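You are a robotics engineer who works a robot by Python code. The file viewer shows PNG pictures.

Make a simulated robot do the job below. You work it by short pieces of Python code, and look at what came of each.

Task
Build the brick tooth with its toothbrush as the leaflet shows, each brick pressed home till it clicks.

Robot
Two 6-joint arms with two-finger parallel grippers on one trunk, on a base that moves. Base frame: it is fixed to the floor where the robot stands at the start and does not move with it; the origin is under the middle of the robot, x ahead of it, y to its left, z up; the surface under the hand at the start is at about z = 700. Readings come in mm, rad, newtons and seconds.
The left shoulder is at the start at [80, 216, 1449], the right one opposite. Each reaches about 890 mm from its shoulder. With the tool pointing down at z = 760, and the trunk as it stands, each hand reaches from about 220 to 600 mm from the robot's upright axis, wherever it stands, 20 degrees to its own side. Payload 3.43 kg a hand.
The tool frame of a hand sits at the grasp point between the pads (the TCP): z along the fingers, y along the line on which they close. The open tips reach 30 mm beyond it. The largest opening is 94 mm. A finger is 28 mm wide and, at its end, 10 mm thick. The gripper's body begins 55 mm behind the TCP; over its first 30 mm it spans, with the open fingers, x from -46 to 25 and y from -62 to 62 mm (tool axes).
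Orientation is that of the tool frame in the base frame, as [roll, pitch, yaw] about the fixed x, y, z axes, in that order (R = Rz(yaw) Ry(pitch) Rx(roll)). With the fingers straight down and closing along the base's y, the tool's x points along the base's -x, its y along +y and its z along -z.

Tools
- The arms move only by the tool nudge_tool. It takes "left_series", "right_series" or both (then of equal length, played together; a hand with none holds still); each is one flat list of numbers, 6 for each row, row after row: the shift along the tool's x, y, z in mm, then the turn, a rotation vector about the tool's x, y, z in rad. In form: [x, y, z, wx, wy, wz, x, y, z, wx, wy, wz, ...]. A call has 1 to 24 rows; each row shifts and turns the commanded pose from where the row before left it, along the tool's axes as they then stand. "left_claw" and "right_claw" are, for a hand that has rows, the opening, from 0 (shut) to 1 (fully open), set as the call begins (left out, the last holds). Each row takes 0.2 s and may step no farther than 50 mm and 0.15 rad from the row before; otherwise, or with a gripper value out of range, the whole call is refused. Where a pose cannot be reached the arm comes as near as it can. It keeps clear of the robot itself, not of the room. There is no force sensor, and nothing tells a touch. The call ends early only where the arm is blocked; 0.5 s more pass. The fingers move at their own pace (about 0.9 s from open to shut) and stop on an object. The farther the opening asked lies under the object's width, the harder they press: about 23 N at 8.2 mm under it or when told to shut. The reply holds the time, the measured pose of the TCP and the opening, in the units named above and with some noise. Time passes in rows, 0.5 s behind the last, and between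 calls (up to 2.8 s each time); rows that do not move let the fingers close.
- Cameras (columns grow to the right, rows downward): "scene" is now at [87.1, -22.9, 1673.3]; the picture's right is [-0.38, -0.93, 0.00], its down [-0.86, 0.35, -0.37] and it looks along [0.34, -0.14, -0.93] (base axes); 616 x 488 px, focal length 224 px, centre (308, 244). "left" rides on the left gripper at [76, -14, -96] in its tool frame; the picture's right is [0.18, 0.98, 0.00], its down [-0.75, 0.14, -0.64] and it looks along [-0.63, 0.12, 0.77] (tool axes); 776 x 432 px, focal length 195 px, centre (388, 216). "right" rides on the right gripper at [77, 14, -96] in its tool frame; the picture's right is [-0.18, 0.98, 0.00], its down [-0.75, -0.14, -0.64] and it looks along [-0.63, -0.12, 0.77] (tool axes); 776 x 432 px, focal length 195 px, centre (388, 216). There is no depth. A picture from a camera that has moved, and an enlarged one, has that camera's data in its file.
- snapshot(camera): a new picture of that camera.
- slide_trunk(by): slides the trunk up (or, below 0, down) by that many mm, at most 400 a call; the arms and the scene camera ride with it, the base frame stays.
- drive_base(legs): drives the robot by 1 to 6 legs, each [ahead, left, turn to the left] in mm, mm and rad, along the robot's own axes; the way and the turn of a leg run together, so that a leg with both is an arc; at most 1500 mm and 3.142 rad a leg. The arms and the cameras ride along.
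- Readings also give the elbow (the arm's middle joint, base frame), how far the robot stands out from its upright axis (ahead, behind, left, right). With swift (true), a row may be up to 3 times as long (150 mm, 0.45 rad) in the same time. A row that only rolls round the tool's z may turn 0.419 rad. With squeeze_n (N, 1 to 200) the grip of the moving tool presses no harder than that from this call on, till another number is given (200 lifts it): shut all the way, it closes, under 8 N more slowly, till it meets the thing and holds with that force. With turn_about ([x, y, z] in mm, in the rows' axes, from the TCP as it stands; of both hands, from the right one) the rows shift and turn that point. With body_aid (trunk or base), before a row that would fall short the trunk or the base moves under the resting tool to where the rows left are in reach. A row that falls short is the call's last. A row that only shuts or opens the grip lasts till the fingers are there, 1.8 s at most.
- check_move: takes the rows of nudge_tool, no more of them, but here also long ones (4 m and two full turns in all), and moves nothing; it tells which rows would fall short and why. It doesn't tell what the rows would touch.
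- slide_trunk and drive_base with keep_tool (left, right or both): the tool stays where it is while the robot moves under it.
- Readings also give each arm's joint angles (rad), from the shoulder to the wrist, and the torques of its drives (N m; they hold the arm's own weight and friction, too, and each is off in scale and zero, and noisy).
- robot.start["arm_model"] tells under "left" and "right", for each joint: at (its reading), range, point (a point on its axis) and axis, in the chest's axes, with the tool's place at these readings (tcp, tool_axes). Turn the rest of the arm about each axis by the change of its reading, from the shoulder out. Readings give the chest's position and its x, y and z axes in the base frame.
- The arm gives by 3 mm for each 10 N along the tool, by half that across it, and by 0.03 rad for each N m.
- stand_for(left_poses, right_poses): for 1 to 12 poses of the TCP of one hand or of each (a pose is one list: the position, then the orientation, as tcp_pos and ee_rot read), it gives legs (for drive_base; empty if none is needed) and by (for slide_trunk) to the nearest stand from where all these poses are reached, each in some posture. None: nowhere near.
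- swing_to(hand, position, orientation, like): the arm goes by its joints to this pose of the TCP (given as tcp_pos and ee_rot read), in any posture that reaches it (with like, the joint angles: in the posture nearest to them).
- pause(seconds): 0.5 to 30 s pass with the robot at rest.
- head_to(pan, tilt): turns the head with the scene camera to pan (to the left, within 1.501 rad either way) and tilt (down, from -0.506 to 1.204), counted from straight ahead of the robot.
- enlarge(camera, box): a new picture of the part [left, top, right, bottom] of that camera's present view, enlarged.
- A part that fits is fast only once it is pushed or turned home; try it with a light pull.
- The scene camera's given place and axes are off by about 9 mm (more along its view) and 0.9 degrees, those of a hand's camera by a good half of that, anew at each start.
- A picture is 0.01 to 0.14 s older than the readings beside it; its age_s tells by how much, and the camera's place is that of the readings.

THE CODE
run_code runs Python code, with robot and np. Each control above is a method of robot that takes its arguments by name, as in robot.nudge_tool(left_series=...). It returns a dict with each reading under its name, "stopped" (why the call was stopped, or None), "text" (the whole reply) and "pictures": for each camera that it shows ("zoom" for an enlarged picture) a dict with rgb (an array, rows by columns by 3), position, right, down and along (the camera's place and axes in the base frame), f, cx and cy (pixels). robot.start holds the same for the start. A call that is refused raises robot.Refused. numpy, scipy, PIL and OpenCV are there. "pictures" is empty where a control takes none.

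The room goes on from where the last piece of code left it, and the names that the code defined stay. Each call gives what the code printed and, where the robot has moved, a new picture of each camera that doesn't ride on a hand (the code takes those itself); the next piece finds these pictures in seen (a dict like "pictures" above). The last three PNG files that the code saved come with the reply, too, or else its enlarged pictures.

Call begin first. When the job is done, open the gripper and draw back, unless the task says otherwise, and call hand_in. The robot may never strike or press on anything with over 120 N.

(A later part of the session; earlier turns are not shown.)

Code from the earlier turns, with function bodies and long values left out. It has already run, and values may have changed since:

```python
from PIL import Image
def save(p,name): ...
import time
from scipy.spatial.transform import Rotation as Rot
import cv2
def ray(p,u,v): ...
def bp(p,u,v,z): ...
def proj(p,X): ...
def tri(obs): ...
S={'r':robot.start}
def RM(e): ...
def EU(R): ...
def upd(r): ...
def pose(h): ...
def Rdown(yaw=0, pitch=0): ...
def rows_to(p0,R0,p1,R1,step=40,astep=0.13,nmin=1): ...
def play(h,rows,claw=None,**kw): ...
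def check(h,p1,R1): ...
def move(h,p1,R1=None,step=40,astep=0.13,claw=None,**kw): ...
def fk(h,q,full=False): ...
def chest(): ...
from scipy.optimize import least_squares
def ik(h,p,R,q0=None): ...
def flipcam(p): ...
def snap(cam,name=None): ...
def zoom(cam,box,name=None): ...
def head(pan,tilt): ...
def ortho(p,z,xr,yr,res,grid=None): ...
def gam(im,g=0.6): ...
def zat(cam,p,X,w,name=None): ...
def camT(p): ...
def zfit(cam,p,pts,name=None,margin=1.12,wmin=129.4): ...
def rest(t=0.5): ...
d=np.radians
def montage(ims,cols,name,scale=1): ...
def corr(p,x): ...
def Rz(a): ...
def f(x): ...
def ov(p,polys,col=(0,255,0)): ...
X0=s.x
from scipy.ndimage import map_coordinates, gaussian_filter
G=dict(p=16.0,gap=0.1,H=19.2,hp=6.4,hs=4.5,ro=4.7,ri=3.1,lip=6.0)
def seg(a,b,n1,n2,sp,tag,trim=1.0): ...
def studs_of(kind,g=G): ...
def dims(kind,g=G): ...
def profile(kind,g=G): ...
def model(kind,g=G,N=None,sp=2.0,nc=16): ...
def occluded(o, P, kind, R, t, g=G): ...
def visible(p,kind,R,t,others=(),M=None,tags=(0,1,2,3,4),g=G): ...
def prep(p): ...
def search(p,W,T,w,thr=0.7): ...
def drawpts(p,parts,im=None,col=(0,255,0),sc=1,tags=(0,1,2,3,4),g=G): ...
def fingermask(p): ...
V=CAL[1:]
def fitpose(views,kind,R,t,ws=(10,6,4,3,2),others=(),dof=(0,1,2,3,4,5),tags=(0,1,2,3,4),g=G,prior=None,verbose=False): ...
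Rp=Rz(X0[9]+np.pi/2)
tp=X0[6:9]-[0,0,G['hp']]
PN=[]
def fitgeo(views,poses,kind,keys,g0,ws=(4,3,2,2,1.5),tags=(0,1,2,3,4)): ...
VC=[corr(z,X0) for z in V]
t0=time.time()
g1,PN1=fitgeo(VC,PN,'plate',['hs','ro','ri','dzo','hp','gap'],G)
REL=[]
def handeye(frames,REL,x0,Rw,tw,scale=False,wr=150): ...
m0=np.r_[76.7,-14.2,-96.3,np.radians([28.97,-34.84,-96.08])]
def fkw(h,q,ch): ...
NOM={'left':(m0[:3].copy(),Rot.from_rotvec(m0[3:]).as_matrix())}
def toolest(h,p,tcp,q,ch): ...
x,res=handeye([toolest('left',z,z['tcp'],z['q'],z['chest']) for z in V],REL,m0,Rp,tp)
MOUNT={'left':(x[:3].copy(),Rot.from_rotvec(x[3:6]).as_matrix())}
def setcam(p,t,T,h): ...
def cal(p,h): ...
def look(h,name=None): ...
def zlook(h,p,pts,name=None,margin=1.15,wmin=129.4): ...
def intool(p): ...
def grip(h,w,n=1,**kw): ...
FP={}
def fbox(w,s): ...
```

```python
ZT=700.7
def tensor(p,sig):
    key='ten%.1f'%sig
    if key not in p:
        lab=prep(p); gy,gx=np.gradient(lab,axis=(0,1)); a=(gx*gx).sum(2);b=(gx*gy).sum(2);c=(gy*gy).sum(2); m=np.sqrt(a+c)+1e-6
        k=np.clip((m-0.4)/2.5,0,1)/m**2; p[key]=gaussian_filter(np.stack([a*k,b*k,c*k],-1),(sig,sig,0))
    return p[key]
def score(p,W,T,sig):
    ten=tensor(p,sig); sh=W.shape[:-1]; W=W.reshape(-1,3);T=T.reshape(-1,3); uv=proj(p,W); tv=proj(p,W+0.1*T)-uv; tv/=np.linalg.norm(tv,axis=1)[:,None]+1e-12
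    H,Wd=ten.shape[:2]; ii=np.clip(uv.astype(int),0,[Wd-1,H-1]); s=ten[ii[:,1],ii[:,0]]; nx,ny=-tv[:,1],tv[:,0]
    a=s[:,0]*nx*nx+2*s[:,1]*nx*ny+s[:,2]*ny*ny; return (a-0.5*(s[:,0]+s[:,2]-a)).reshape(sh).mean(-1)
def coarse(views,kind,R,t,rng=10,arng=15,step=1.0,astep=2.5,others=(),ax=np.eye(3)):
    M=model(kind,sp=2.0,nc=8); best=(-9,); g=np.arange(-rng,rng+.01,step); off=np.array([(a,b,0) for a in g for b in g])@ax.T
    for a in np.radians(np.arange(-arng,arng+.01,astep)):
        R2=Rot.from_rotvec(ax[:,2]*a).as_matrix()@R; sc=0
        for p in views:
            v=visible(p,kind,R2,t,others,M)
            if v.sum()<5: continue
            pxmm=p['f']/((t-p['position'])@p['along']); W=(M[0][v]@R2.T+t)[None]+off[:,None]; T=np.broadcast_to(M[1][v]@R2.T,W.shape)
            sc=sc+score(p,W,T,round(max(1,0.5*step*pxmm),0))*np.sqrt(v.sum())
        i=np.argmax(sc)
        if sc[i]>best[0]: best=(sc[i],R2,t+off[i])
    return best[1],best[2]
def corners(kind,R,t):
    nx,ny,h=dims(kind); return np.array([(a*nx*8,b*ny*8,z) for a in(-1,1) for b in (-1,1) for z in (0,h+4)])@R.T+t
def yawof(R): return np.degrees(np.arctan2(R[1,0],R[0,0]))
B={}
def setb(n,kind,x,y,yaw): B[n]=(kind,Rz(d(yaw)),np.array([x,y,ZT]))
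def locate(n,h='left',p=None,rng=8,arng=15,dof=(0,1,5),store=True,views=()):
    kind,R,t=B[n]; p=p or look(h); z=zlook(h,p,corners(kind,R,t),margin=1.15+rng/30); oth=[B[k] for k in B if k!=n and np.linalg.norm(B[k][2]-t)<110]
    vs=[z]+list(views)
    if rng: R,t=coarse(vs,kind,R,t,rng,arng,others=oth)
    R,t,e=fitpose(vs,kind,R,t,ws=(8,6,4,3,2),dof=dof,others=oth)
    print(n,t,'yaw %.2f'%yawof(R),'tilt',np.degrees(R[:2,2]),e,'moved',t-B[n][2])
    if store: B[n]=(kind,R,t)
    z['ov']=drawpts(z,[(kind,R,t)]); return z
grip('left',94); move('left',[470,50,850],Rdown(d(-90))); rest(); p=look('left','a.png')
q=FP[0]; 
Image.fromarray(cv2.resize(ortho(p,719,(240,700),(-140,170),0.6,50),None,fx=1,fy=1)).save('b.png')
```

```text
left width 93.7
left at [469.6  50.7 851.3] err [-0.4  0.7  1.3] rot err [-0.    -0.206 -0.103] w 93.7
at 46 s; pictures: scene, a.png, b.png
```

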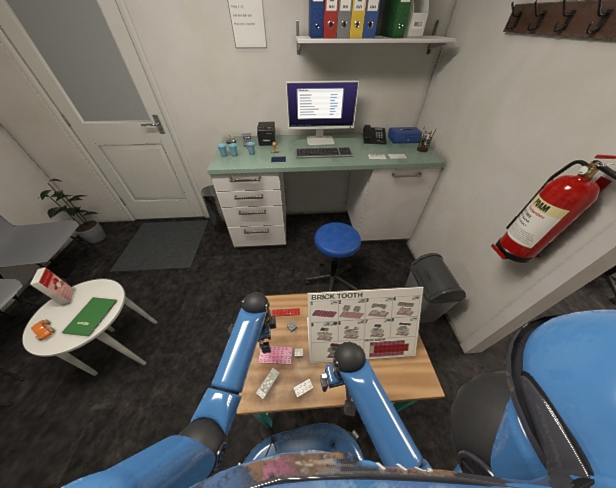

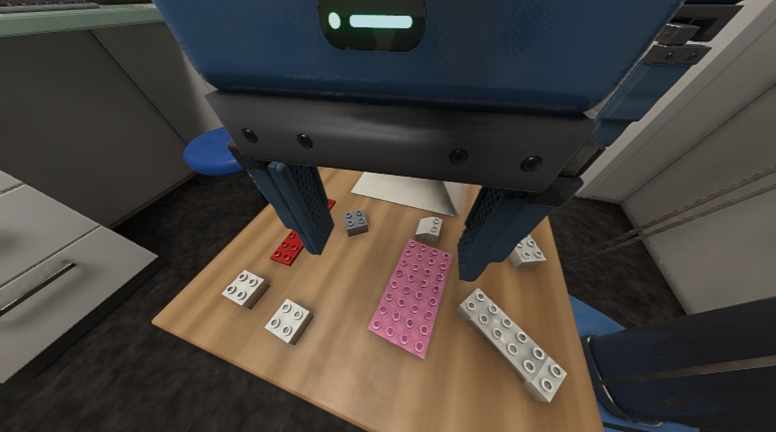

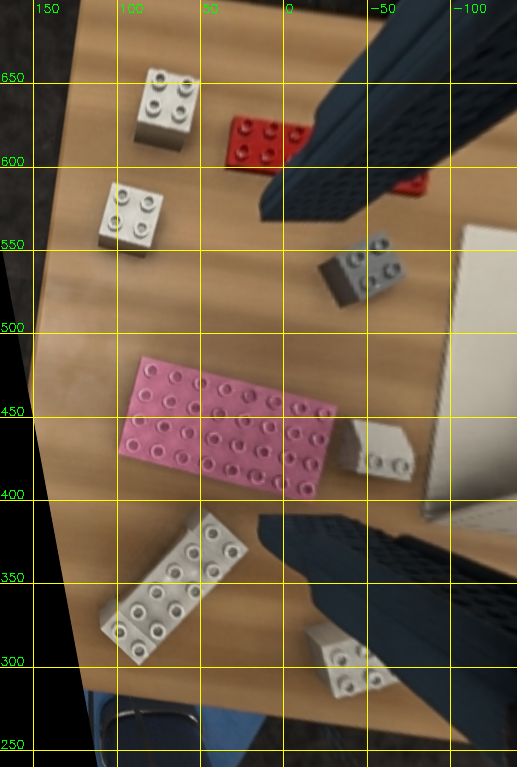

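```python
setb('plate','plate',441.8,29.7,-104.4)   # +x of the plate = column 0 -> 7, towards the robot's right
setb('wA','b22',571,91,-12); setb('wB','b22',641,68,-12); setb('gray','b22',540,-53,30); setb('sA','slope',434,-61,-10); setb('arch','arch',345,63,-45); setb('red','red',612,-25,-98); setb('w4A','b24',302,-57,-70)
zs=[locate(n,p=p) for n in ('plate','wA','wB','gray','sA','arch')]
montage([z['ov'] for z in zs],2,'a.png')
```

```text
plate [441.674  29.149 700.7  ] yaw -104.23 tilt [0. 0.] (0.14, 1148) moved [-0.126 -0.551  0.   ]
wA [570.968  91.713 700.7  ] yaw -14.94 tilt [0. 0.] (0.15, 211) moved [-0.032  0.713  0.   ]
wB [639.379  69.155 700.7  ] yaw -12.91 tilt [0. 0.] (0.16, 202) moved [-1.621  1.155  0.   ]
gray [540.618 -52.351 700.7  ] yaw 27.95 tilt [0. 0.] (0.15, 203) moved [0.618 0.649 0.   ]
sA [430.124 -61.968 700.7  ] yaw -9.83 tilt [0. 0.] (0.25, 150) moved [-3.876 -0.968  0.   ]
arch [347.258  65.847 700.7  ] yaw -43.24 tilt [0. 0.] (0.17, 487) moved [2.258 2.847 0.   ]
at 46 s; pictures: a.png
```

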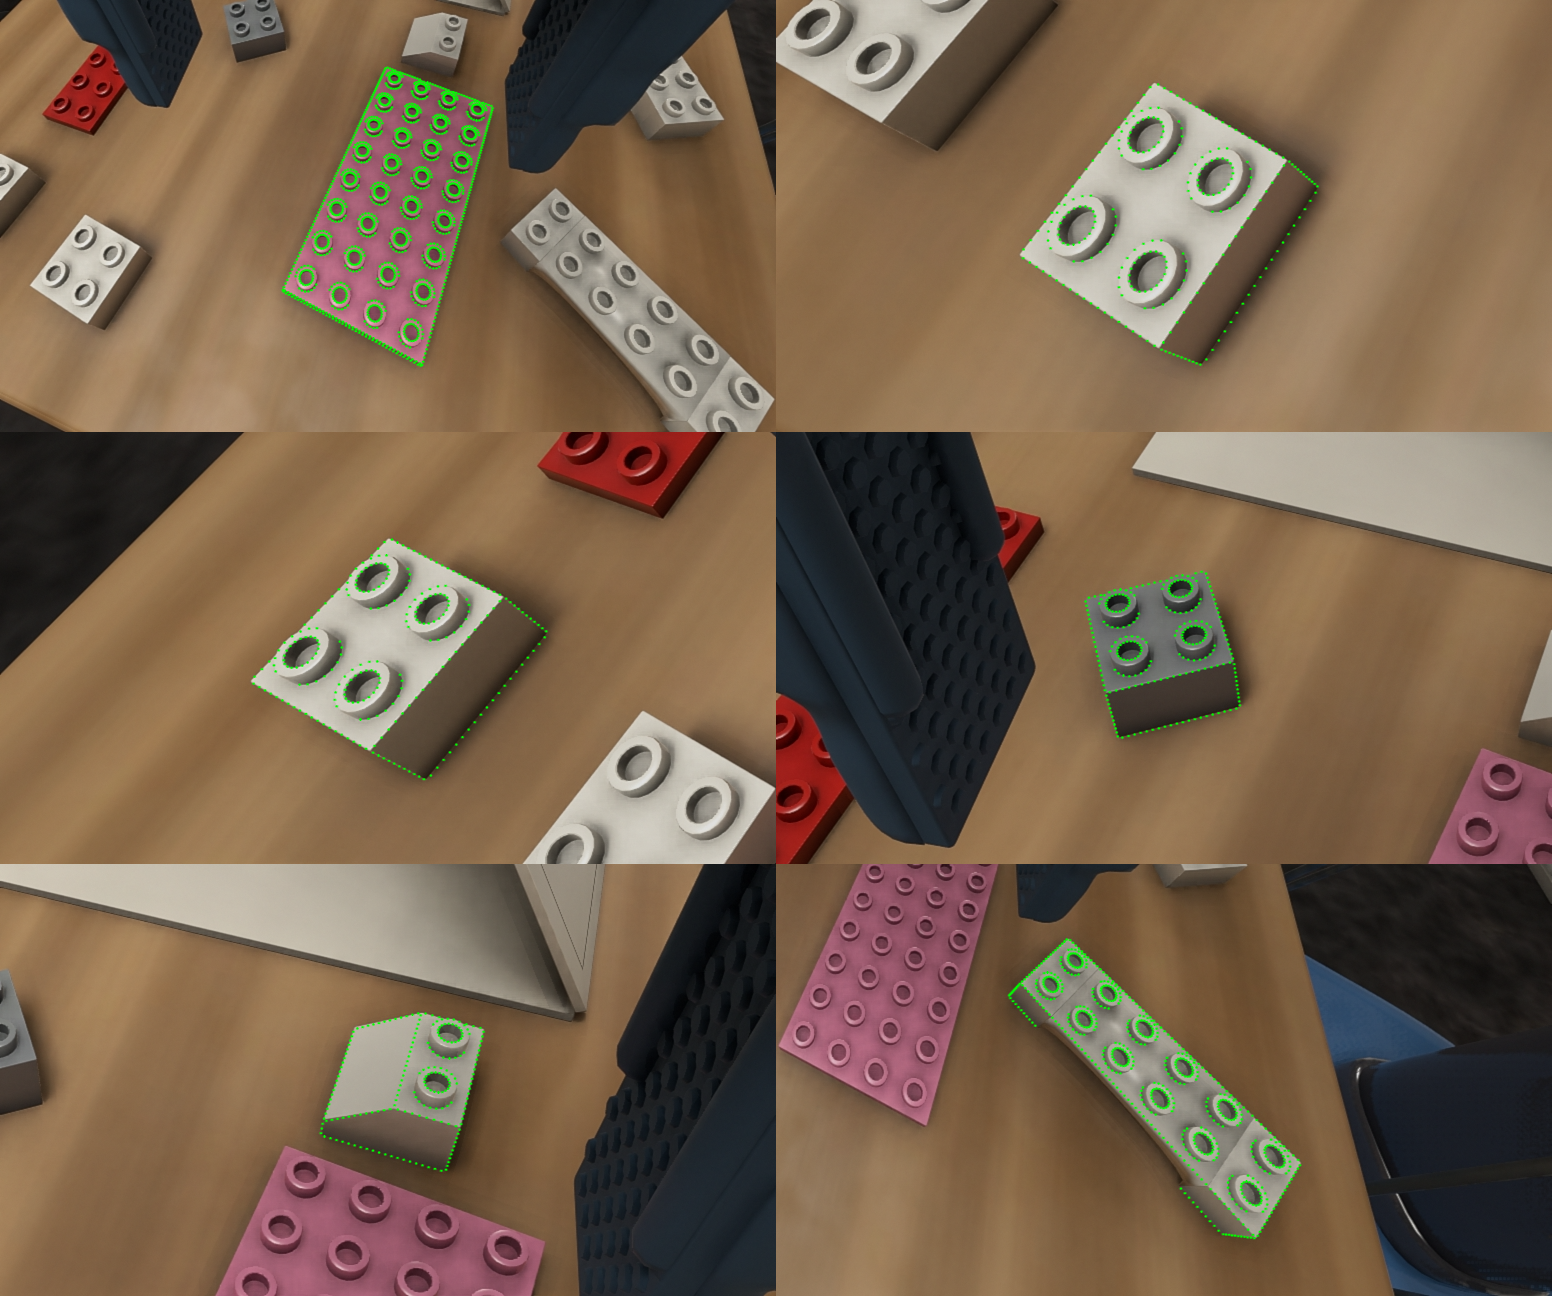

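```python
move('left',[420,200,900],Rdown(d(-60)))
R=Rdown(d(0)); print(check('left',[300,430,900],R)); move('left',[300,430,900],R); p1=look('left')
R=Rdown(d(75)); print(check('left',[300,430,900],R)); move('left',[300,430,900],R); p2=look('left')
R=Rdown(d(150)); print(check('left',[300,430,900],R)); move('left',[300,430,900],R); p3=look('left')
montage([gam(x['rgb']) for x in (p1,p2,p3)],2,'a.png')
montage([gam(ortho(x,0,(-900,1800),(-400,1500),4,250)) for x in (p1,p2,p3)],3,'b.png')
```

```text
left at [420.1 200.7 900.3] err [0.1 0.7 0.3] rot err [-0.215 -0.085  0.149] w 93.7
every row is in reach
left at [300.8 429.7 899.1] err [ 0.8 -0.3 -0.9] rot err [-0.091  0.287 -0.091] w 93.7
every row is in reach
left at [299.6 430.2 901.7] err [-0.4  0.2  1.7] rot err [ 0.102 -0.062  0.378] w 93.7
every row is in reach
left at [299.9 430.8 899.6] err [-0.1  0.8 -0.4] rot err [-0.149  0.153 -0.481] w 93.7
at 55 s; pictures: scene, a.png, b.png
```

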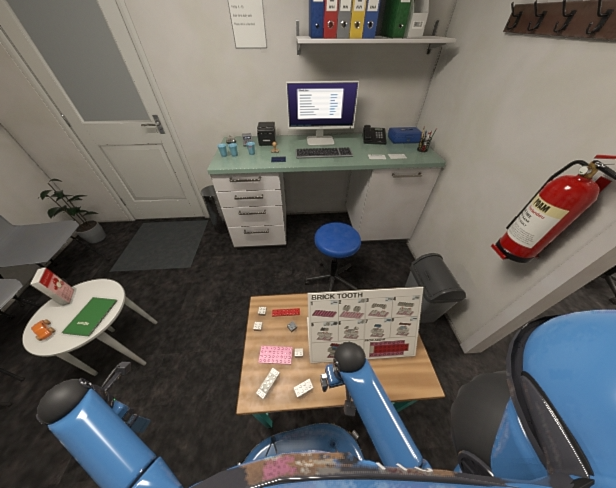

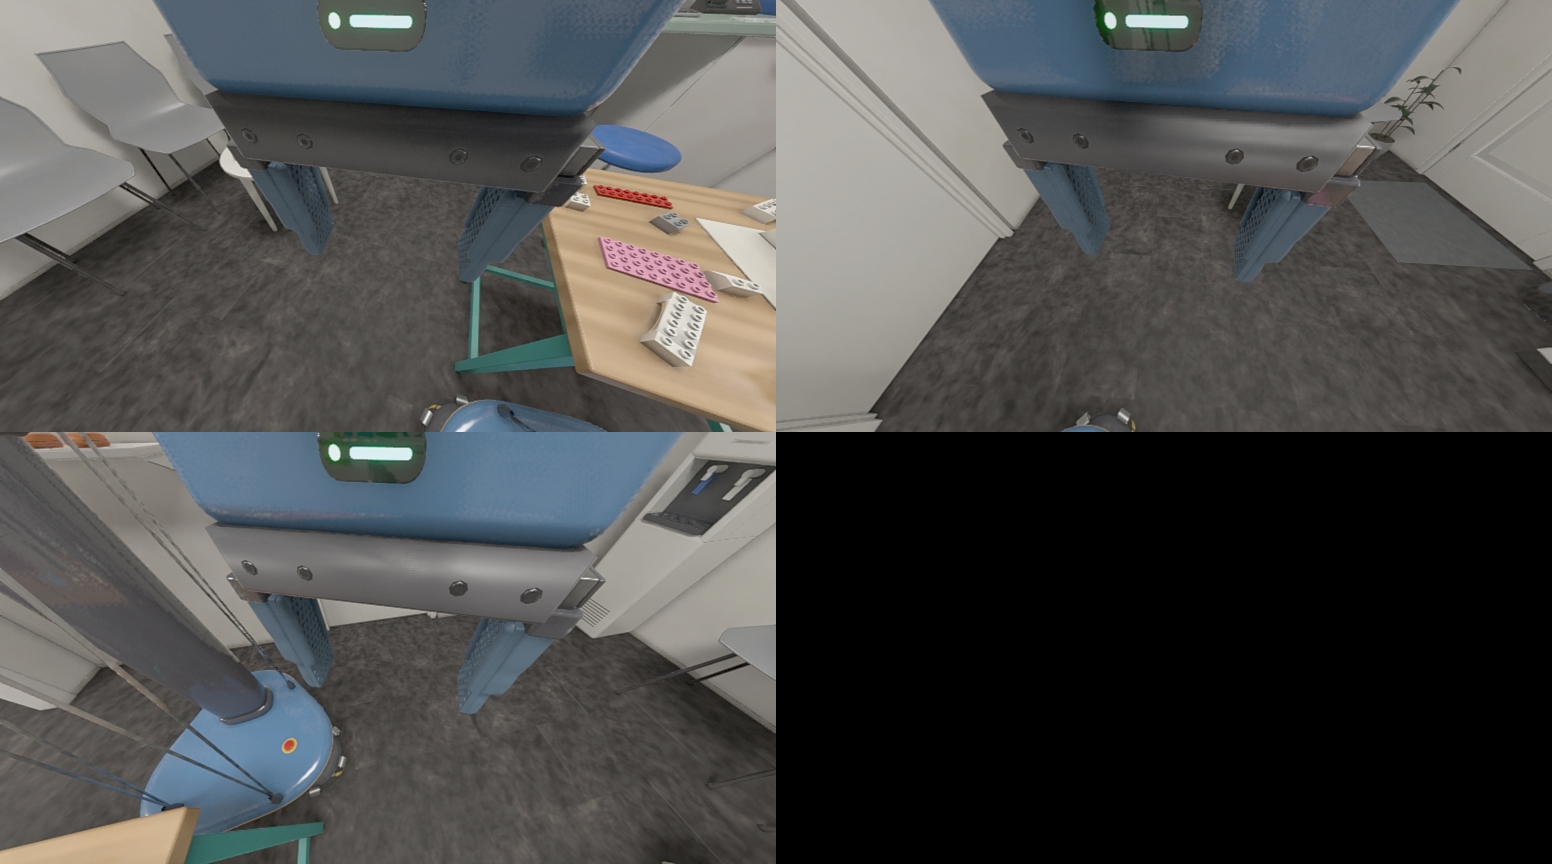

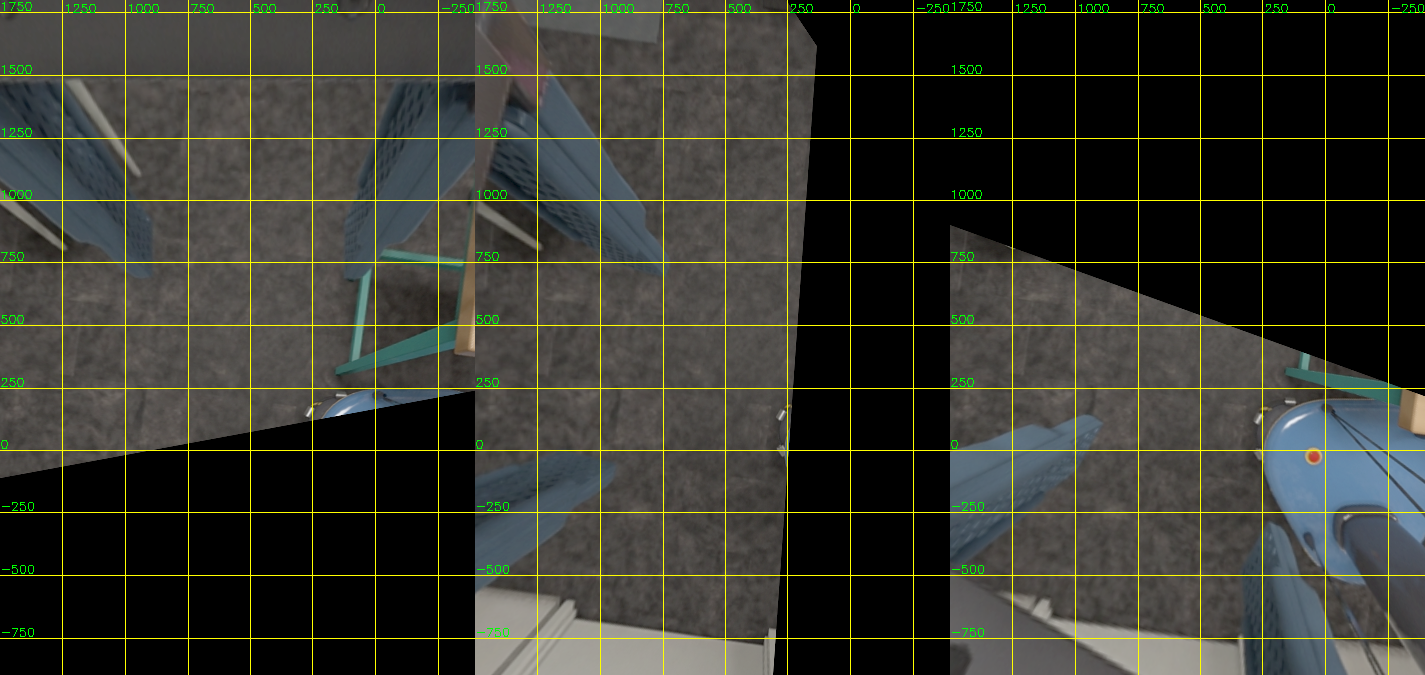

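```python
move('left',[290,200,900],Rdown(0))
def base(): return np.array(S['r']['robot x, y, heading'],float)
def goto(x,y):
    b=base(); v=Rz(-b[2])[:2,:2]@(np.array([x,y])-b[:2]); r=upd(robot.drive_base(legs=[[float(v[0]),float(v[1]),0.]])); print('base',base(),r['stands out']); return r
def turn(h):
    b=base(); a=(h-b[2]+np.pi)%(2*np.pi)-np.pi; r=upd(robot.drive_base(legs=[[0.,0.,float(a)]])); print('base',base(),r['stands out']); return r
goto(-90,0); turn(d(-7.2)); goto(-20,620)
head(0.0,0.85); PS=snap('scene')
Image.fromarray(gam(ortho(PS,0,(0,2200),(-800,1500),3,250))).save('a.png')
Image.fromarray(gam(ortho(PS,700,(0,1400),(-800,1500),3,250))).save('b.png')
```

```text
left at [289.  198.3 898.1] err [-1.  -1.7 -1.9] rot err [ 0.149 -0.229  0.024] w 93.7
base [-91.5     1.9    -0.002] [334.0, 378.0, 304.0, 305.0]
base [-90.6     1.5    -0.121] [335.0, 390.0, 322.0, 322.0]
base [-18.   622.9   -0.12] [335.0, 389.0, 371.0, 376.0]
at 68 s; pictures: scene, a.png, b.png
```

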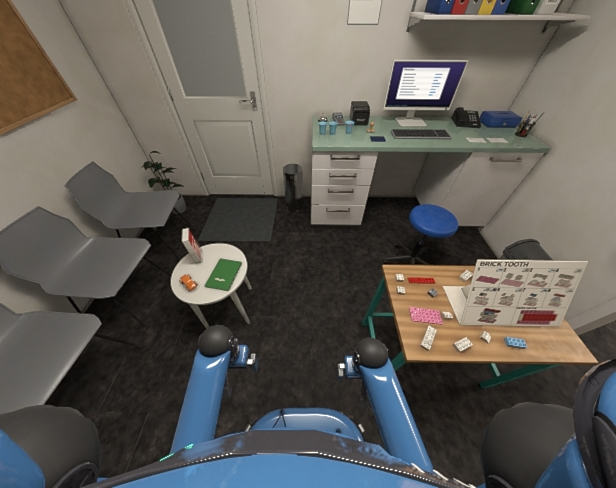

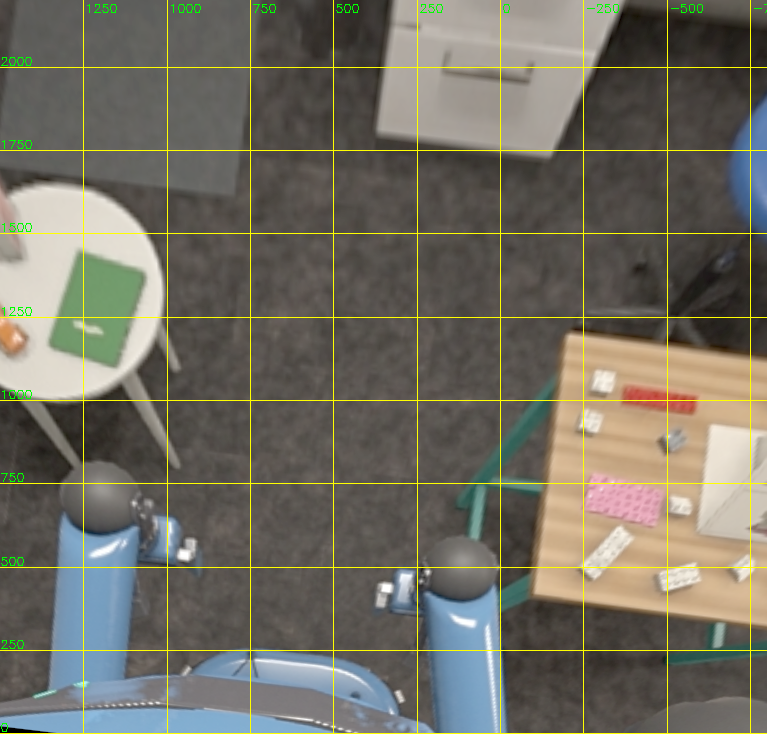

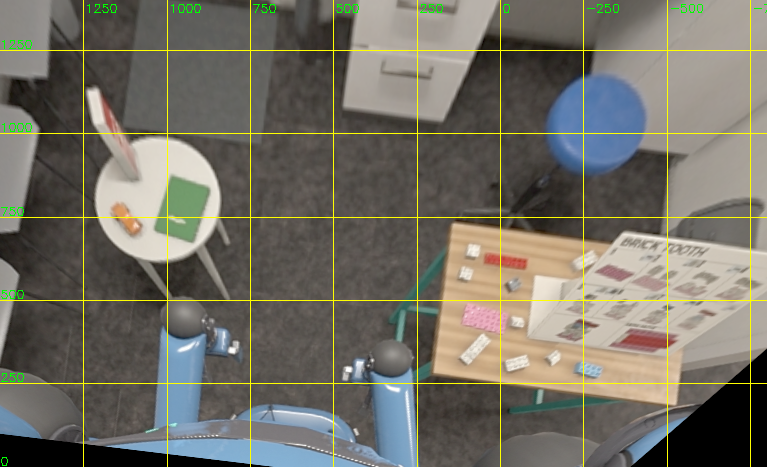

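```python
print(S['r']['text'])
goto(400,572); PS=snap('scene','a.png')
goto(1170,478); PS=snap('scene')
print(S['r']['text'])
```

```text
t: 68.2
left_tcp_pos: [293.2, 786.8, 897.9]
left_ee_rot: [3.141, 0.005, 3.024]
left_gripper_width: 93.7
left_joint angles: [-0.082, -0.396, 0.0, 2.251, 0.0, -1.848, 0.084]
left_joint torques: [-1.25, -0.21, -0.37, 7.7, -0.08, -0.27, 0.01]
left_elbow: [-19.1, 850.8, 1052.4]
right_tcp_pos: [231.0, 423.7, 859.8]
right_ee_rot: [3.141, -0.001, 3.021]
right_gripper_width: 94.0
right_joint angles: [-0.239, -0.447, 0.0, 2.164, 0.0, -1.717, 0.239]
right_joint torques: [0.04, 1.02, -0.18, 5.59, -0.03, -0.03, -0.06]
right_elbow: [-88.6, 385.9, 1058.0]
trunk travel left (down, up): [-730.0, 110.0]
robot x, y, heading: [-18.0, 623.1, -0.12]
stands out: [335.0, 389.0, 371.0, 376.0]
chest position: [-18.1, 624.3, 1399.6]
chest axes: [[0.9929, -0.1193, 0.0], [0.1193, 0.9929, 0.0001], [0.0, -0.0001, 1.0]]
head pan, tilt: [0.0, 0.852]
base [401.    571.8    -0.116] [334.0, 362.0, 370.0, 377.0]
base [1169.5    474.3     -0.121] [337.0, 401.0, 370.0, 377.0]
t: 78.0
left_tcp_pos: [1482.2, 634.7, 897.3]
left_ee_rot: [-3.141, 0.003, 3.019]
left_gripper_width: 93.7
left_joint angles: [-0.082, -0.396, 0.0, 2.25, 0.0, -1.848, 0.084]
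left_joint torques: [-0.87, -0.72, -0.34, 8.13, -0.05, -0.22, 0.06]
left_elbow: [1173.2, 699.7, 1049.2]
right_tcp_pos: [1418.9, 272.1, 860.6]
right_ee_rot: [3.141, -0.001, 3.018]
right_gripper_width: 94.0
right_joint angles: [-0.239, -0.447, 0.0, 2.164, 0.0, -1.717, 0.239]
right_joint torques: [-0.22, 0.97, 0.06, 5.72, -0.04, -0.05, -0.04]
right_elbow: [1100.8, 234.3, 1056.6]
trunk travel left (down, up): [-730.0, 110.0]
robot x, y, heading: [1169.5, 474.3, -0.121]
stands out: [337.0, 401.0, 370.0, 377.0]
chest position: [1171.7, 472.9, 1398.5]
chest axes: [[0.9923, -0.1239, -0.0012], [0.1239, 0.9923, -0.0001], [0.0012, 0.0, 1.0]]
head pan, tilt: [0.0, 0.852]
at 78 s; pictures: scene, a.png
```

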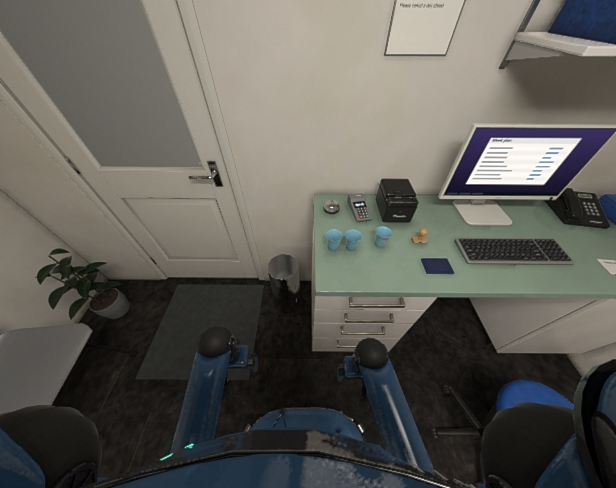

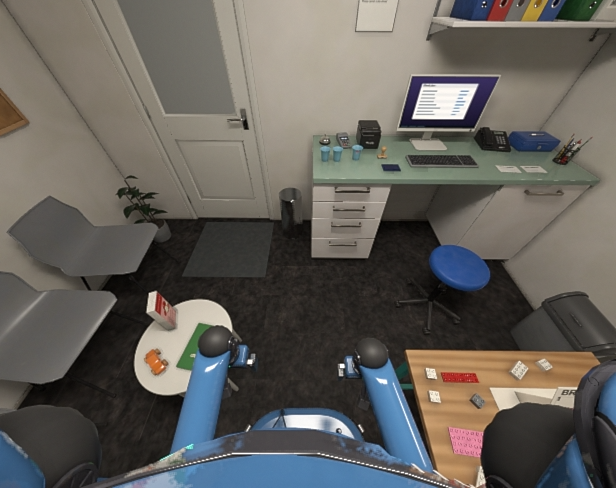

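```python
goto(1200,420); turn(d(-95)); PS=snap('scene','a.png'); turn(d(172.8)); goto(1070,220)
head(0.5,0.9); PS=snap('scene')
Image.fromarray(gam(ortho(PS,0,(400,1700),(-900,500),2,250))).save('b.png')
Image.fromarray(ortho(PS,719,(150,800),(-650,250),1,100)).save('c.png')
```

```text
base [1201.7    419.3     -0.124] [337.0, 401.0, 373.0, 348.0]
base [1204.7    417.4     -1.673] [336.0, 367.0, 344.0, 354.0]
base [1199.5    414.4      3.024] [336.0, 411.0, 369.0, 357.0]
base [1068.7    222.4      3.018] [336.0, 368.0, 371.0, 367.0]
at 91 s; pictures: scene, a.png, b.png, c.png
```

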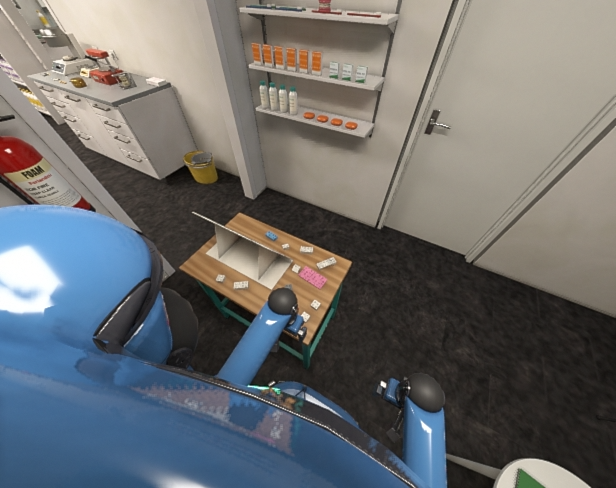

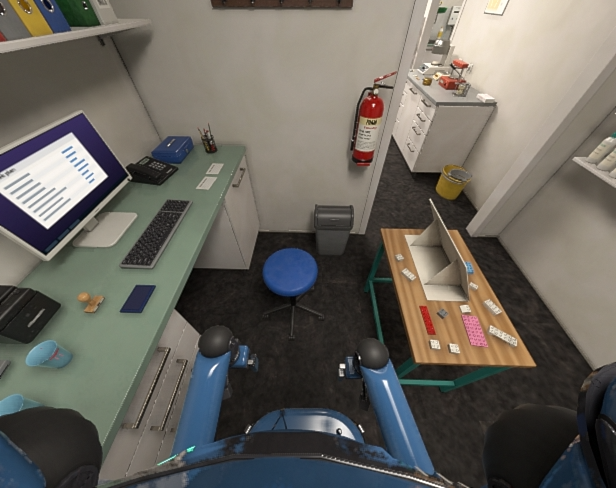

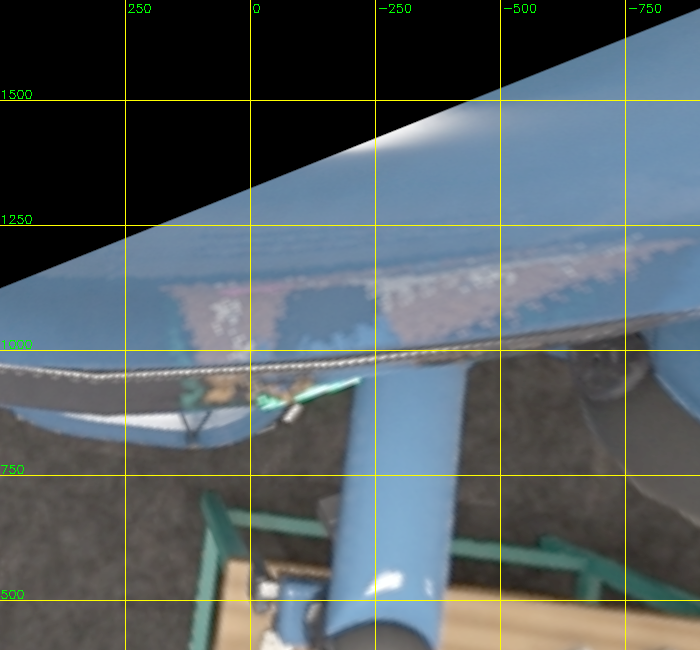

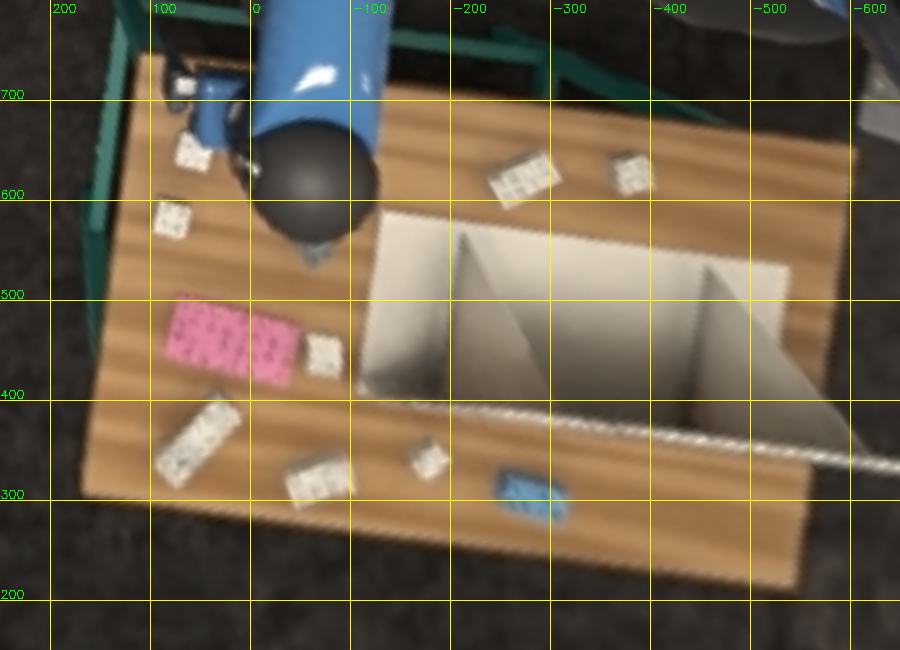

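```python
goto(1035,175)
R=Rdown(d(173)); print(check('left',[650,-300,820],R))
move('left',[660,-100,880],R); move('left',[650,-300,820],R); rest(); p=look('left','a.png')
Image.fromarray(ortho(p,720,(480,740),(-480,-150),0.5,50)).save('b.png')
```

```text
base [1035.4    175.9      3.027] [337.0, 338.0, 373.0, 383.0]
every row is in reach
left at [662.4 -99.  881.3] err [2.4 1.  1.3] rot err [ 0.091 -0.011 -0.219] w 93.7
left at [ 649.8 -300.   822.2] err [-0.2  0.   2.2] rot err [-0.489  0.058  0.411] w 93.7
at 97 s; pictures: scene, a.png, b.png
```

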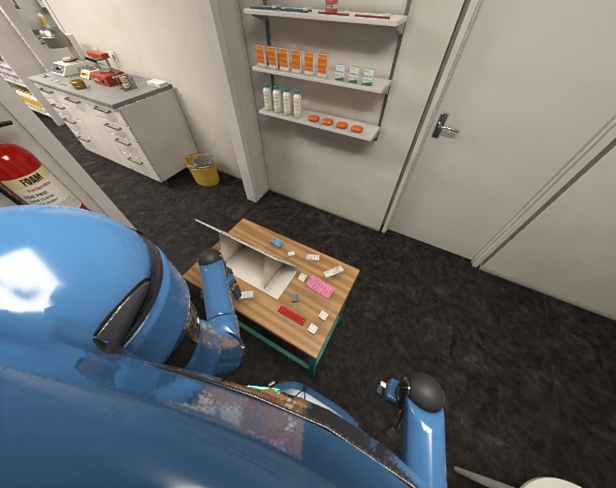

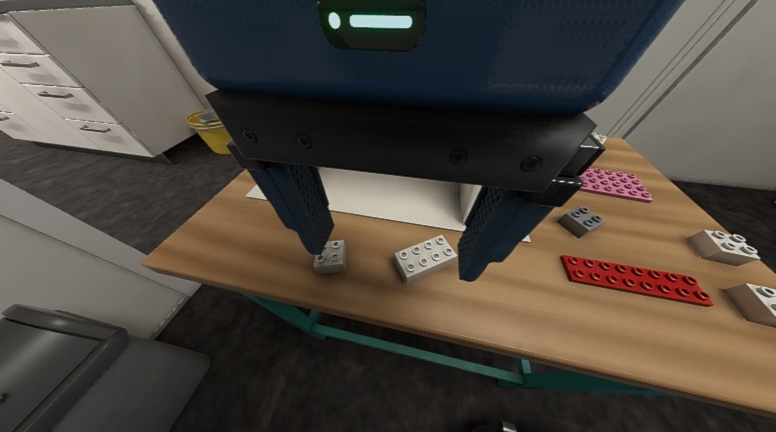

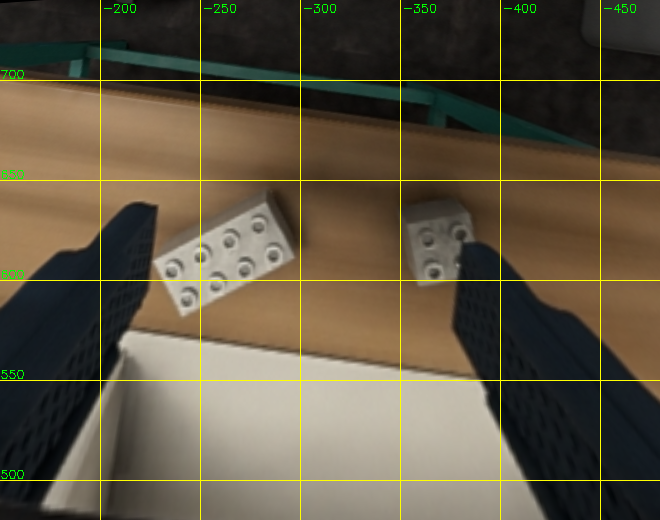

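```python
setb('w4B','b24',610,-262,-62); setb('wC','b22',615,-372,10)
def est(h='left'):
    return cal(robot.snapshot(camera=h)['pictures'][h] if False else snap(h),h)['tool']
def go(p1,R1=None,h='left',step=40,astep=0.13,claw=None,quiet=False,nmin=1,**kw):
    p0,R0=est(h)
    if R1 is None: R1=R0
    p1=np.array(p1,float); r=play(h,rows_to(p0,R0,p1,R1,step,astep,nmin)+[[0]*6],claw,**kw)
    p,R=est(h)
    if not quiet: print(h,'at',p,'err',p-p1,'rot err',np.degrees(Rot.from_matrix(R@R1.T).as_rotvec()),'w',r[h+'_gripper_width'])
    return r
def graspose(n,camdir,tip,dx=0):
    kind,R,t=B[n]; y=yawof(R); opts=[y+k for k in ((0,90,180,270) if kind=='b22' else (0,180))]
    a=min(opts,key=lambda o:abs((o-camdir+180)%360-180))
    return t+R@[dx,0,0]+[0,0,tip+30],Rdown(d(a+180))
def reltool(n,z):
    t,T=z['tool']; k,R,b_=B[n]; print('  in tool:',T.T@(b_-t),'rot',np.degrees(EU(T.T@R@np.diag([1,-1,-1.]))))
z=locate('w4B',p=p)
P,R=graspose('w4B',-62,5); go(P+[0,0,45],R,claw=62/94); z1=locate('w4B',rng=3,arng=5)
P,R=graspose('w4B',-62,5); go(P+[0,0,20],R,step=20); go(P,R,step=10); z2=locate('w4B',rng=0); reltool('w4B',z2)
montage([z['ov'],z1['ov'],z2['ov'],look('left')],2,'a.png')
```

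```text
w4B [ 610.481 -261.759  700.7  ] yaw -62.37 tilt [0. 0.] (0.26, 394) moved [0.481 0.241 0.   ]
left at [ 610.268 -262.498  781.071] err [-0.214 -0.739  0.371] rot err [ 0.009 -0.051 -0.361] w 61.7
w4B [ 609.796 -262.56   700.7  ] yaw -62.43 tilt [0. 0.] (0.18, 344) moved [-0.685 -0.801  0.   ]
left at [ 610.606 -261.679  754.985] err [ 0.81   0.881 -0.715] rot err [-0.098  0.264  0.22 ] w 61.7
left at [ 609.785 -263.194  735.322] err [-0.012 -0.635 -0.378] rot err [ 0.096 -0.185 -0.284] w 61.7
w4B [ 609.877 -262.598  700.7  ] yaw -62.48 tilt [0. 0.] (0.43, 335) moved [ 0.08  -0.038  0.   ]
  in tool: [-0.488 -0.229 34.623] rot [-0.209 -0.001 -0.236]
at 101 s; pictures: scene, a.png
```

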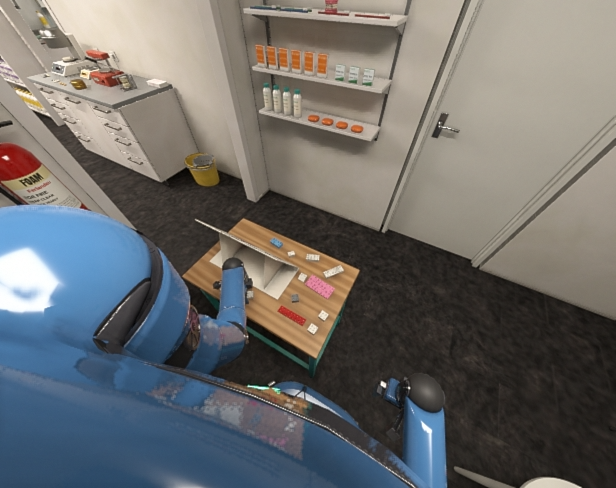

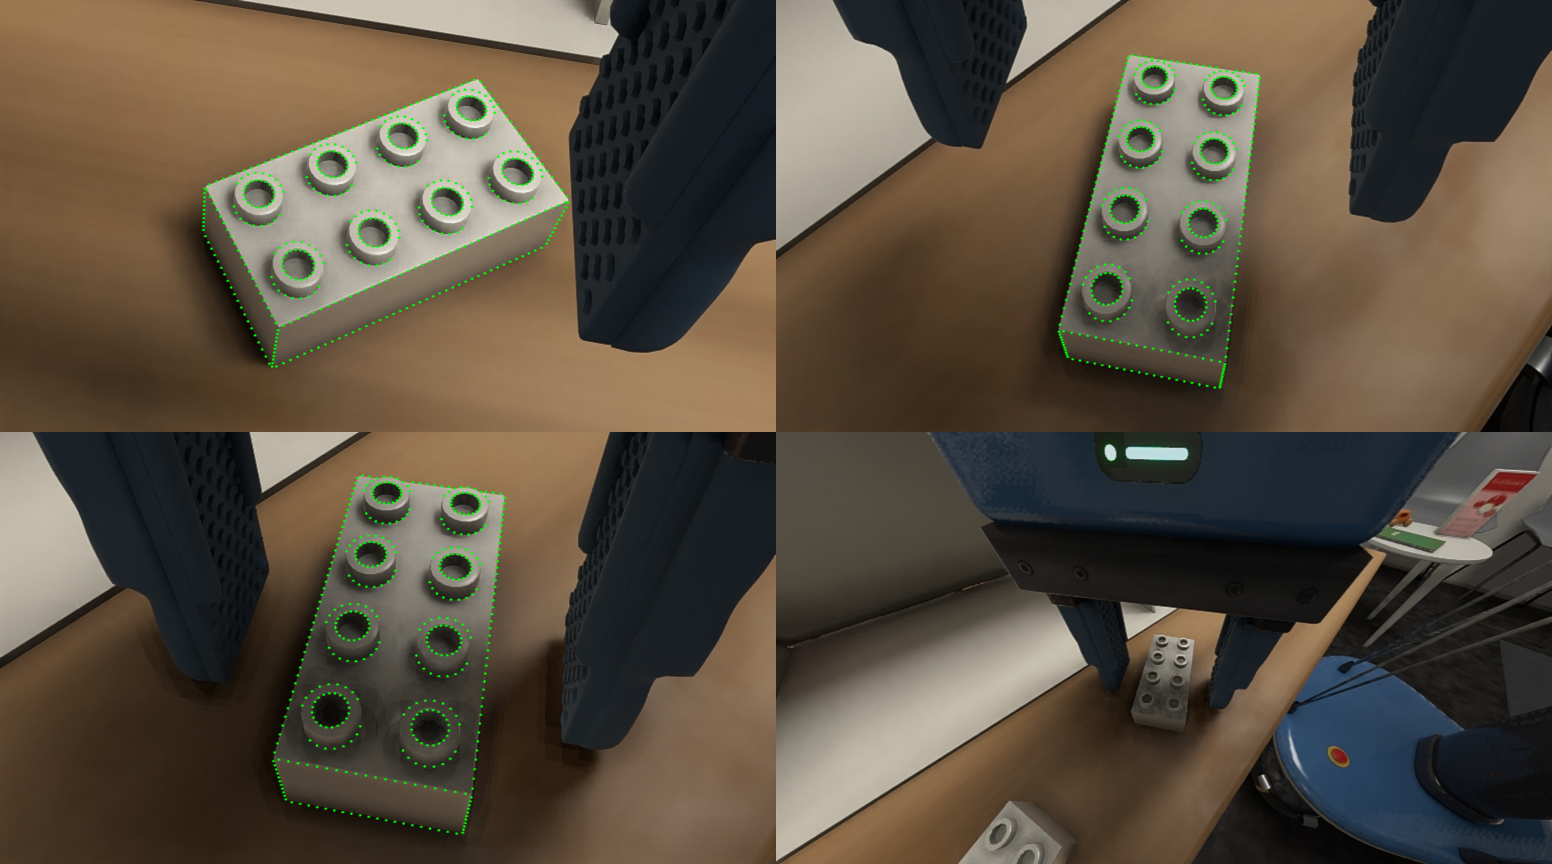

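```python
HELD={}
def inhand(n,init=None,dof=(0,1,2,3,4,5),rng=0,p=None):
    kind=B[n][0]; R,t=init if init is not None else HELD[n]
    p=p or look('left'); tt,T=p['tool']; z=zlook('left',p,corners(kind,T@R,tt+T@t),margin=1.25); zt=intool(z)
    if rng: R,t=coarse([zt],kind,R,t,rng,4,0.5,1.0)
    R,t,e=fitpose([zt],kind,R,t,ws=(10,6,4,3,2),dof=dof); HELD[n]=(R,t)
    print(n,'in hand',t,'rot',np.degrees(EU(R@np.diag([1,-1,-1.]))),e); z['ov']=drawpts(zt,[(kind,R,t)]); z['zt']=zt; return z
def close(n):
    t,T=est(); k,R,b_=B[n]; HELD[n]=(T.T@R,T.T@(b_-t)); grip('left',0,n=2)
close('w4B'); za=inhand('w4B'); t,T=est(); go(t+[0,0,60],step=20); zb=inhand('w4B')
g2,_=fitgeo([zb['zt'],z1,z2,z],[HELD['w4B']]+[B['w4B'][1:]]*3,'b24',['hs','ro','ri','dzo','H','gap'],G)
for (R_,t_) in _: print(t_,np.degrees(EU(R_)))
montage([za['ov'],zb['ov']],2,'a.png')
```

```text
left width 30.4
w4B in hand [-1.033  0.012 35.815] rot [-0.275 -0.054  0.078] (0.21, 302)
left at [ 610.499 -262.606  796.197] err [0.741 0.971 0.127] rot err [-0.063 -0.035  0.012] w 30.4
w4B in hand [-1.112  0.042 35.895] rot [-0.254 -0.098  0.129] (0.23, 292)
{'hs': np.float64(4.0), 'ro': np.float64(4.71), 'ri': np.float64(2.93), 'dzo': np.float64(0.23), 'H': np.float64(18.86), 'gap': np.float64(0.29)} 0.23699467085017178
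{'hs': np.float64(4.08), 'ro': np.float64(4.67), 'ri': np.float64(2.93), 'dzo': np.float64(0.19), 'H': np.float64(18.88), 'gap': np.float64(0.27)} 0.17073573278934057
{'hs': np.float64(4.08), 'ro': np.float64(4.68), 'ri': np.float64(2.93), 'dzo': np.float64(0.21), 'H': np.float64(18.98), 'gap': np.float64(0.26)} 0.14129009205498128
{'hs': np.float64(4.08), 'ro': np.float64(4.68), 'ri': np.float64(2.93), 'dzo': np.float64(0.21), 'H': np.float64(18.98), 'gap': np.float64(0.26)} 0.13917074311401662
{'hs': np.float64(4.08), 'ro': np.float64(4.68), 'ri': np.float64(2.93), 'dzo': np.float64(0.22), 'H': np.float64(18.98), 'gap': np.float64(0.26)} 0.13784738451073922
[-0.97   0.015 35.495] [179.78    0.007   0.12 ]
[ 609.83  -262.604  700.948] [  0.028  -0.136 -62.414]
[ 609.718 -262.394  700.45 ] [  0.021  -0.129 -62.436]
[ 610.341 -261.707  700.589] [  0.091  -0.056 -62.371]
at 103 s; pictures: scene, a.png
```

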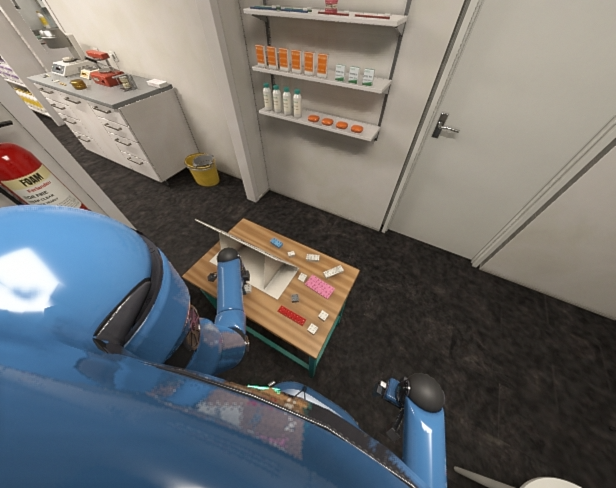

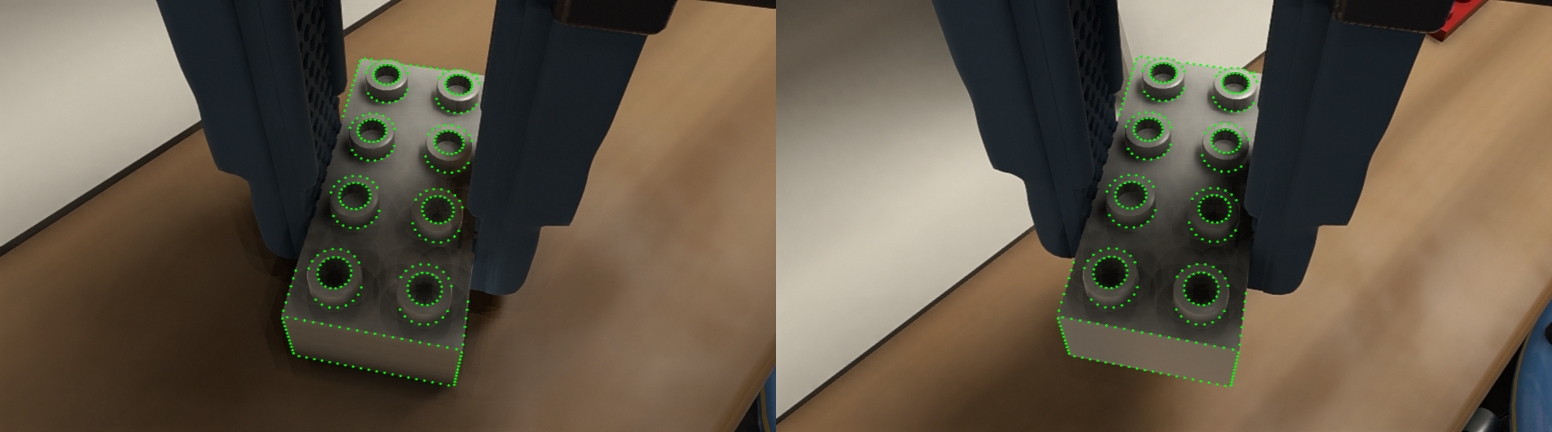

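```python
G['H']=19.0; G['hs']=4.1; G['gap']=0.25
def toolfor(n,Rb,tb):
    R,t=HELD[n]; T=Rb@R.T; return np.array(tb,float)-T@t,T
go([630,-80,800]); 
P,R=toolfor('w4B',Rz(d(-68)),[540,22,ZT]); print(check('left',P,R)); go(P+[0,0,55],R)
p=look('left','a.png'); zs=[locate(n,p=p,rng=3,arng=5) for n in ('plate','gray','red')]
```

```text
left at [628.761 -80.559 799.468] err [-1.239 -0.559 -0.532] rot err [ 0.082 -0.048  0.009] w 30.4
every row is in reach
left at [539.979  20.955 792.304] err [-0.308 -0.028  0.708] rot err [-0.128  0.239  0.14 ] w 30.4
plate [442.466  29.819 700.7  ] yaw -104.31 tilt [0. 0.] (0.2, 727) moved [0.792 0.67  0.   ]
gray [541.292 -51.81  700.7  ] yaw 27.87 tilt [0. 0.] (0.34, 201) moved [0.674 0.541 0.   ]
red [618.408 -21.224 700.7  ] yaw -98.47 tilt [0. 0.] (0.58, 363) moved [6.408 3.776 0.   ]
at 107 s; pictures: scene, a.png
```

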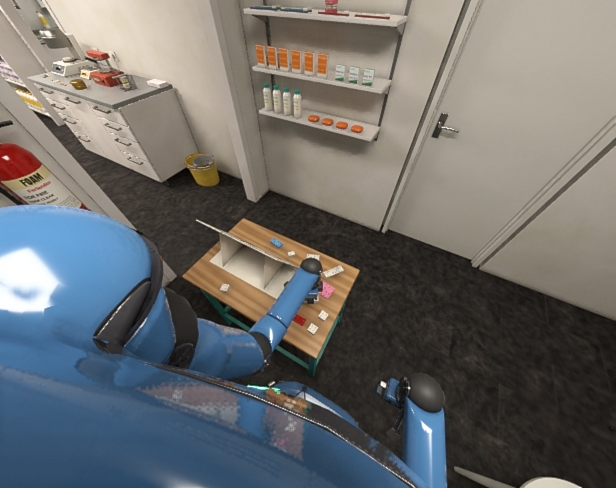

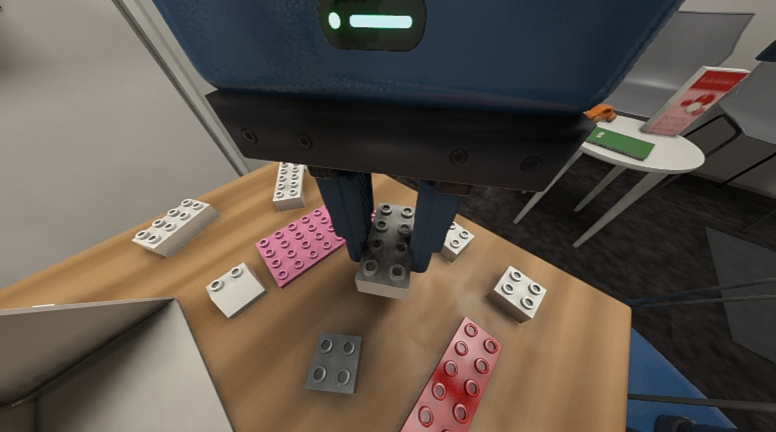

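```python
def putdown(n,x,y,yaw,w=50,up=55):
    Rb=Rz(d(yaw)); P,R=toolfor(n,Rb,[x,y,ZT]); go(P+[0,0,8],R,step=20); go(P+[0,0,-0.3],R,step=4)
    grip('left',w,n=2); B[n]=(B[n][0],Rb,np.array([x,y,ZT])); go(P+[0,0,up],R,step=20); return locate(n,rng=3,arng=5)
def pick(n,camdir,tip,w=58,up=55,dx=0,rng=3,arng=5):
    P,R=graspose(n,camdir,tip,dx); go(P+[0,0,45],R,claw=w/94); z1=locate(n,rng=rng,arng=arng)
    P,R=graspose(n,camdir,tip,dx); go(P+[0,0,20],R,step=20); go(P,R,step=10); z2=locate(n,rng=0); reltool(n,z2)
    t,T=z2['tool']; e=T.T@(B[n][2]-t)
    if abs(e[1])>4 : raise Exception('off centre')
    close(n); t,T=est(); go(t+[0,0,up],step=15); z3=inhand(n); return [z1,z2,z3]
z0=putdown('w4B',540,22,-68)
go([640,-80,810]); go([635,-370,800],Rdown(d(190))); z1=locate('wC',rng=6,arng=10)
zs=pick('wC',10,6)
montage([z['ov'] for z in [z0]+zs],2,'a.png')
```

```text
left at [540.872  21.58  745.3  ] err [0.585 0.598 0.704] rot err [ 0.055 -0.195  0.022] w 30.4
left at [539.805  20.363 736.528] err [-0.482 -0.62   0.232] rot err [-0.09   0.181  0.098] w 30.4
left width 49.7
left at [540.895  20.653 790.674] err [ 0.608 -0.33  -0.922] rot err [ 0.159 -0.119  0.065] w 49.7
w4B [540.053  21.009 700.7  ] yaw -67.89 tilt [0. 0.] (0.26, 344) moved [ 0.053 -0.991  0.   ]
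left at [638.874 -80.685 809.045] err [-1.126 -0.685 -0.955] rot err [-0.01  -0.023 -0.004] w 49.7
left at [ 635.168 -369.649  800.673] err [0.168 0.351 0.673] rot err [ 0.292  0.229 -0.141] w 49.7
wC [ 615.392 -372.684  700.7  ] yaw 10.67 tilt [0. 0.] (0.22, 207) moved [ 0.392 -0.684  0.   ]
left at [ 614.819 -372.646  782.178] err [-0.573  0.038  0.478] rot err [-0.082 -0.135  0.072] w 57.6
wC [ 614.768 -372.834  700.7  ] yaw 10.64 tilt [0. 0.] (0.28, 209) moved [-0.625 -0.149  0.   ]
left at [ 613.262 -372.847  756.21 ] err [-1.505 -0.013 -0.49 ] rot err [-0.053 -0.179  0.155] w 57.6
left at [ 615.818 -372.729  736.779] err [1.051 0.104 0.079] rot err [-0.125 -0.16  -0.308] w 57.6
wC [ 614.293 -372.562  700.7  ] yaw 10.63 tilt [0. 0.] (0.37, 201) moved [-0.475  0.271  0.   ]
  in tool: [-1.555 -0.534 36.074] rot [ 0.153 -0.133 -0.302]
left width 30.6
left at [ 616.634 -372.178  792.614] err [0.342 0.557 1.207] rot err [-0.022  0.021 -0.059] w 30.6
wC in hand [-1.396 -0.232 35.48 ] rot [0.569 0.054 0.473] (0.4, 158)
at 120 s; pictures: scene, a.png
```

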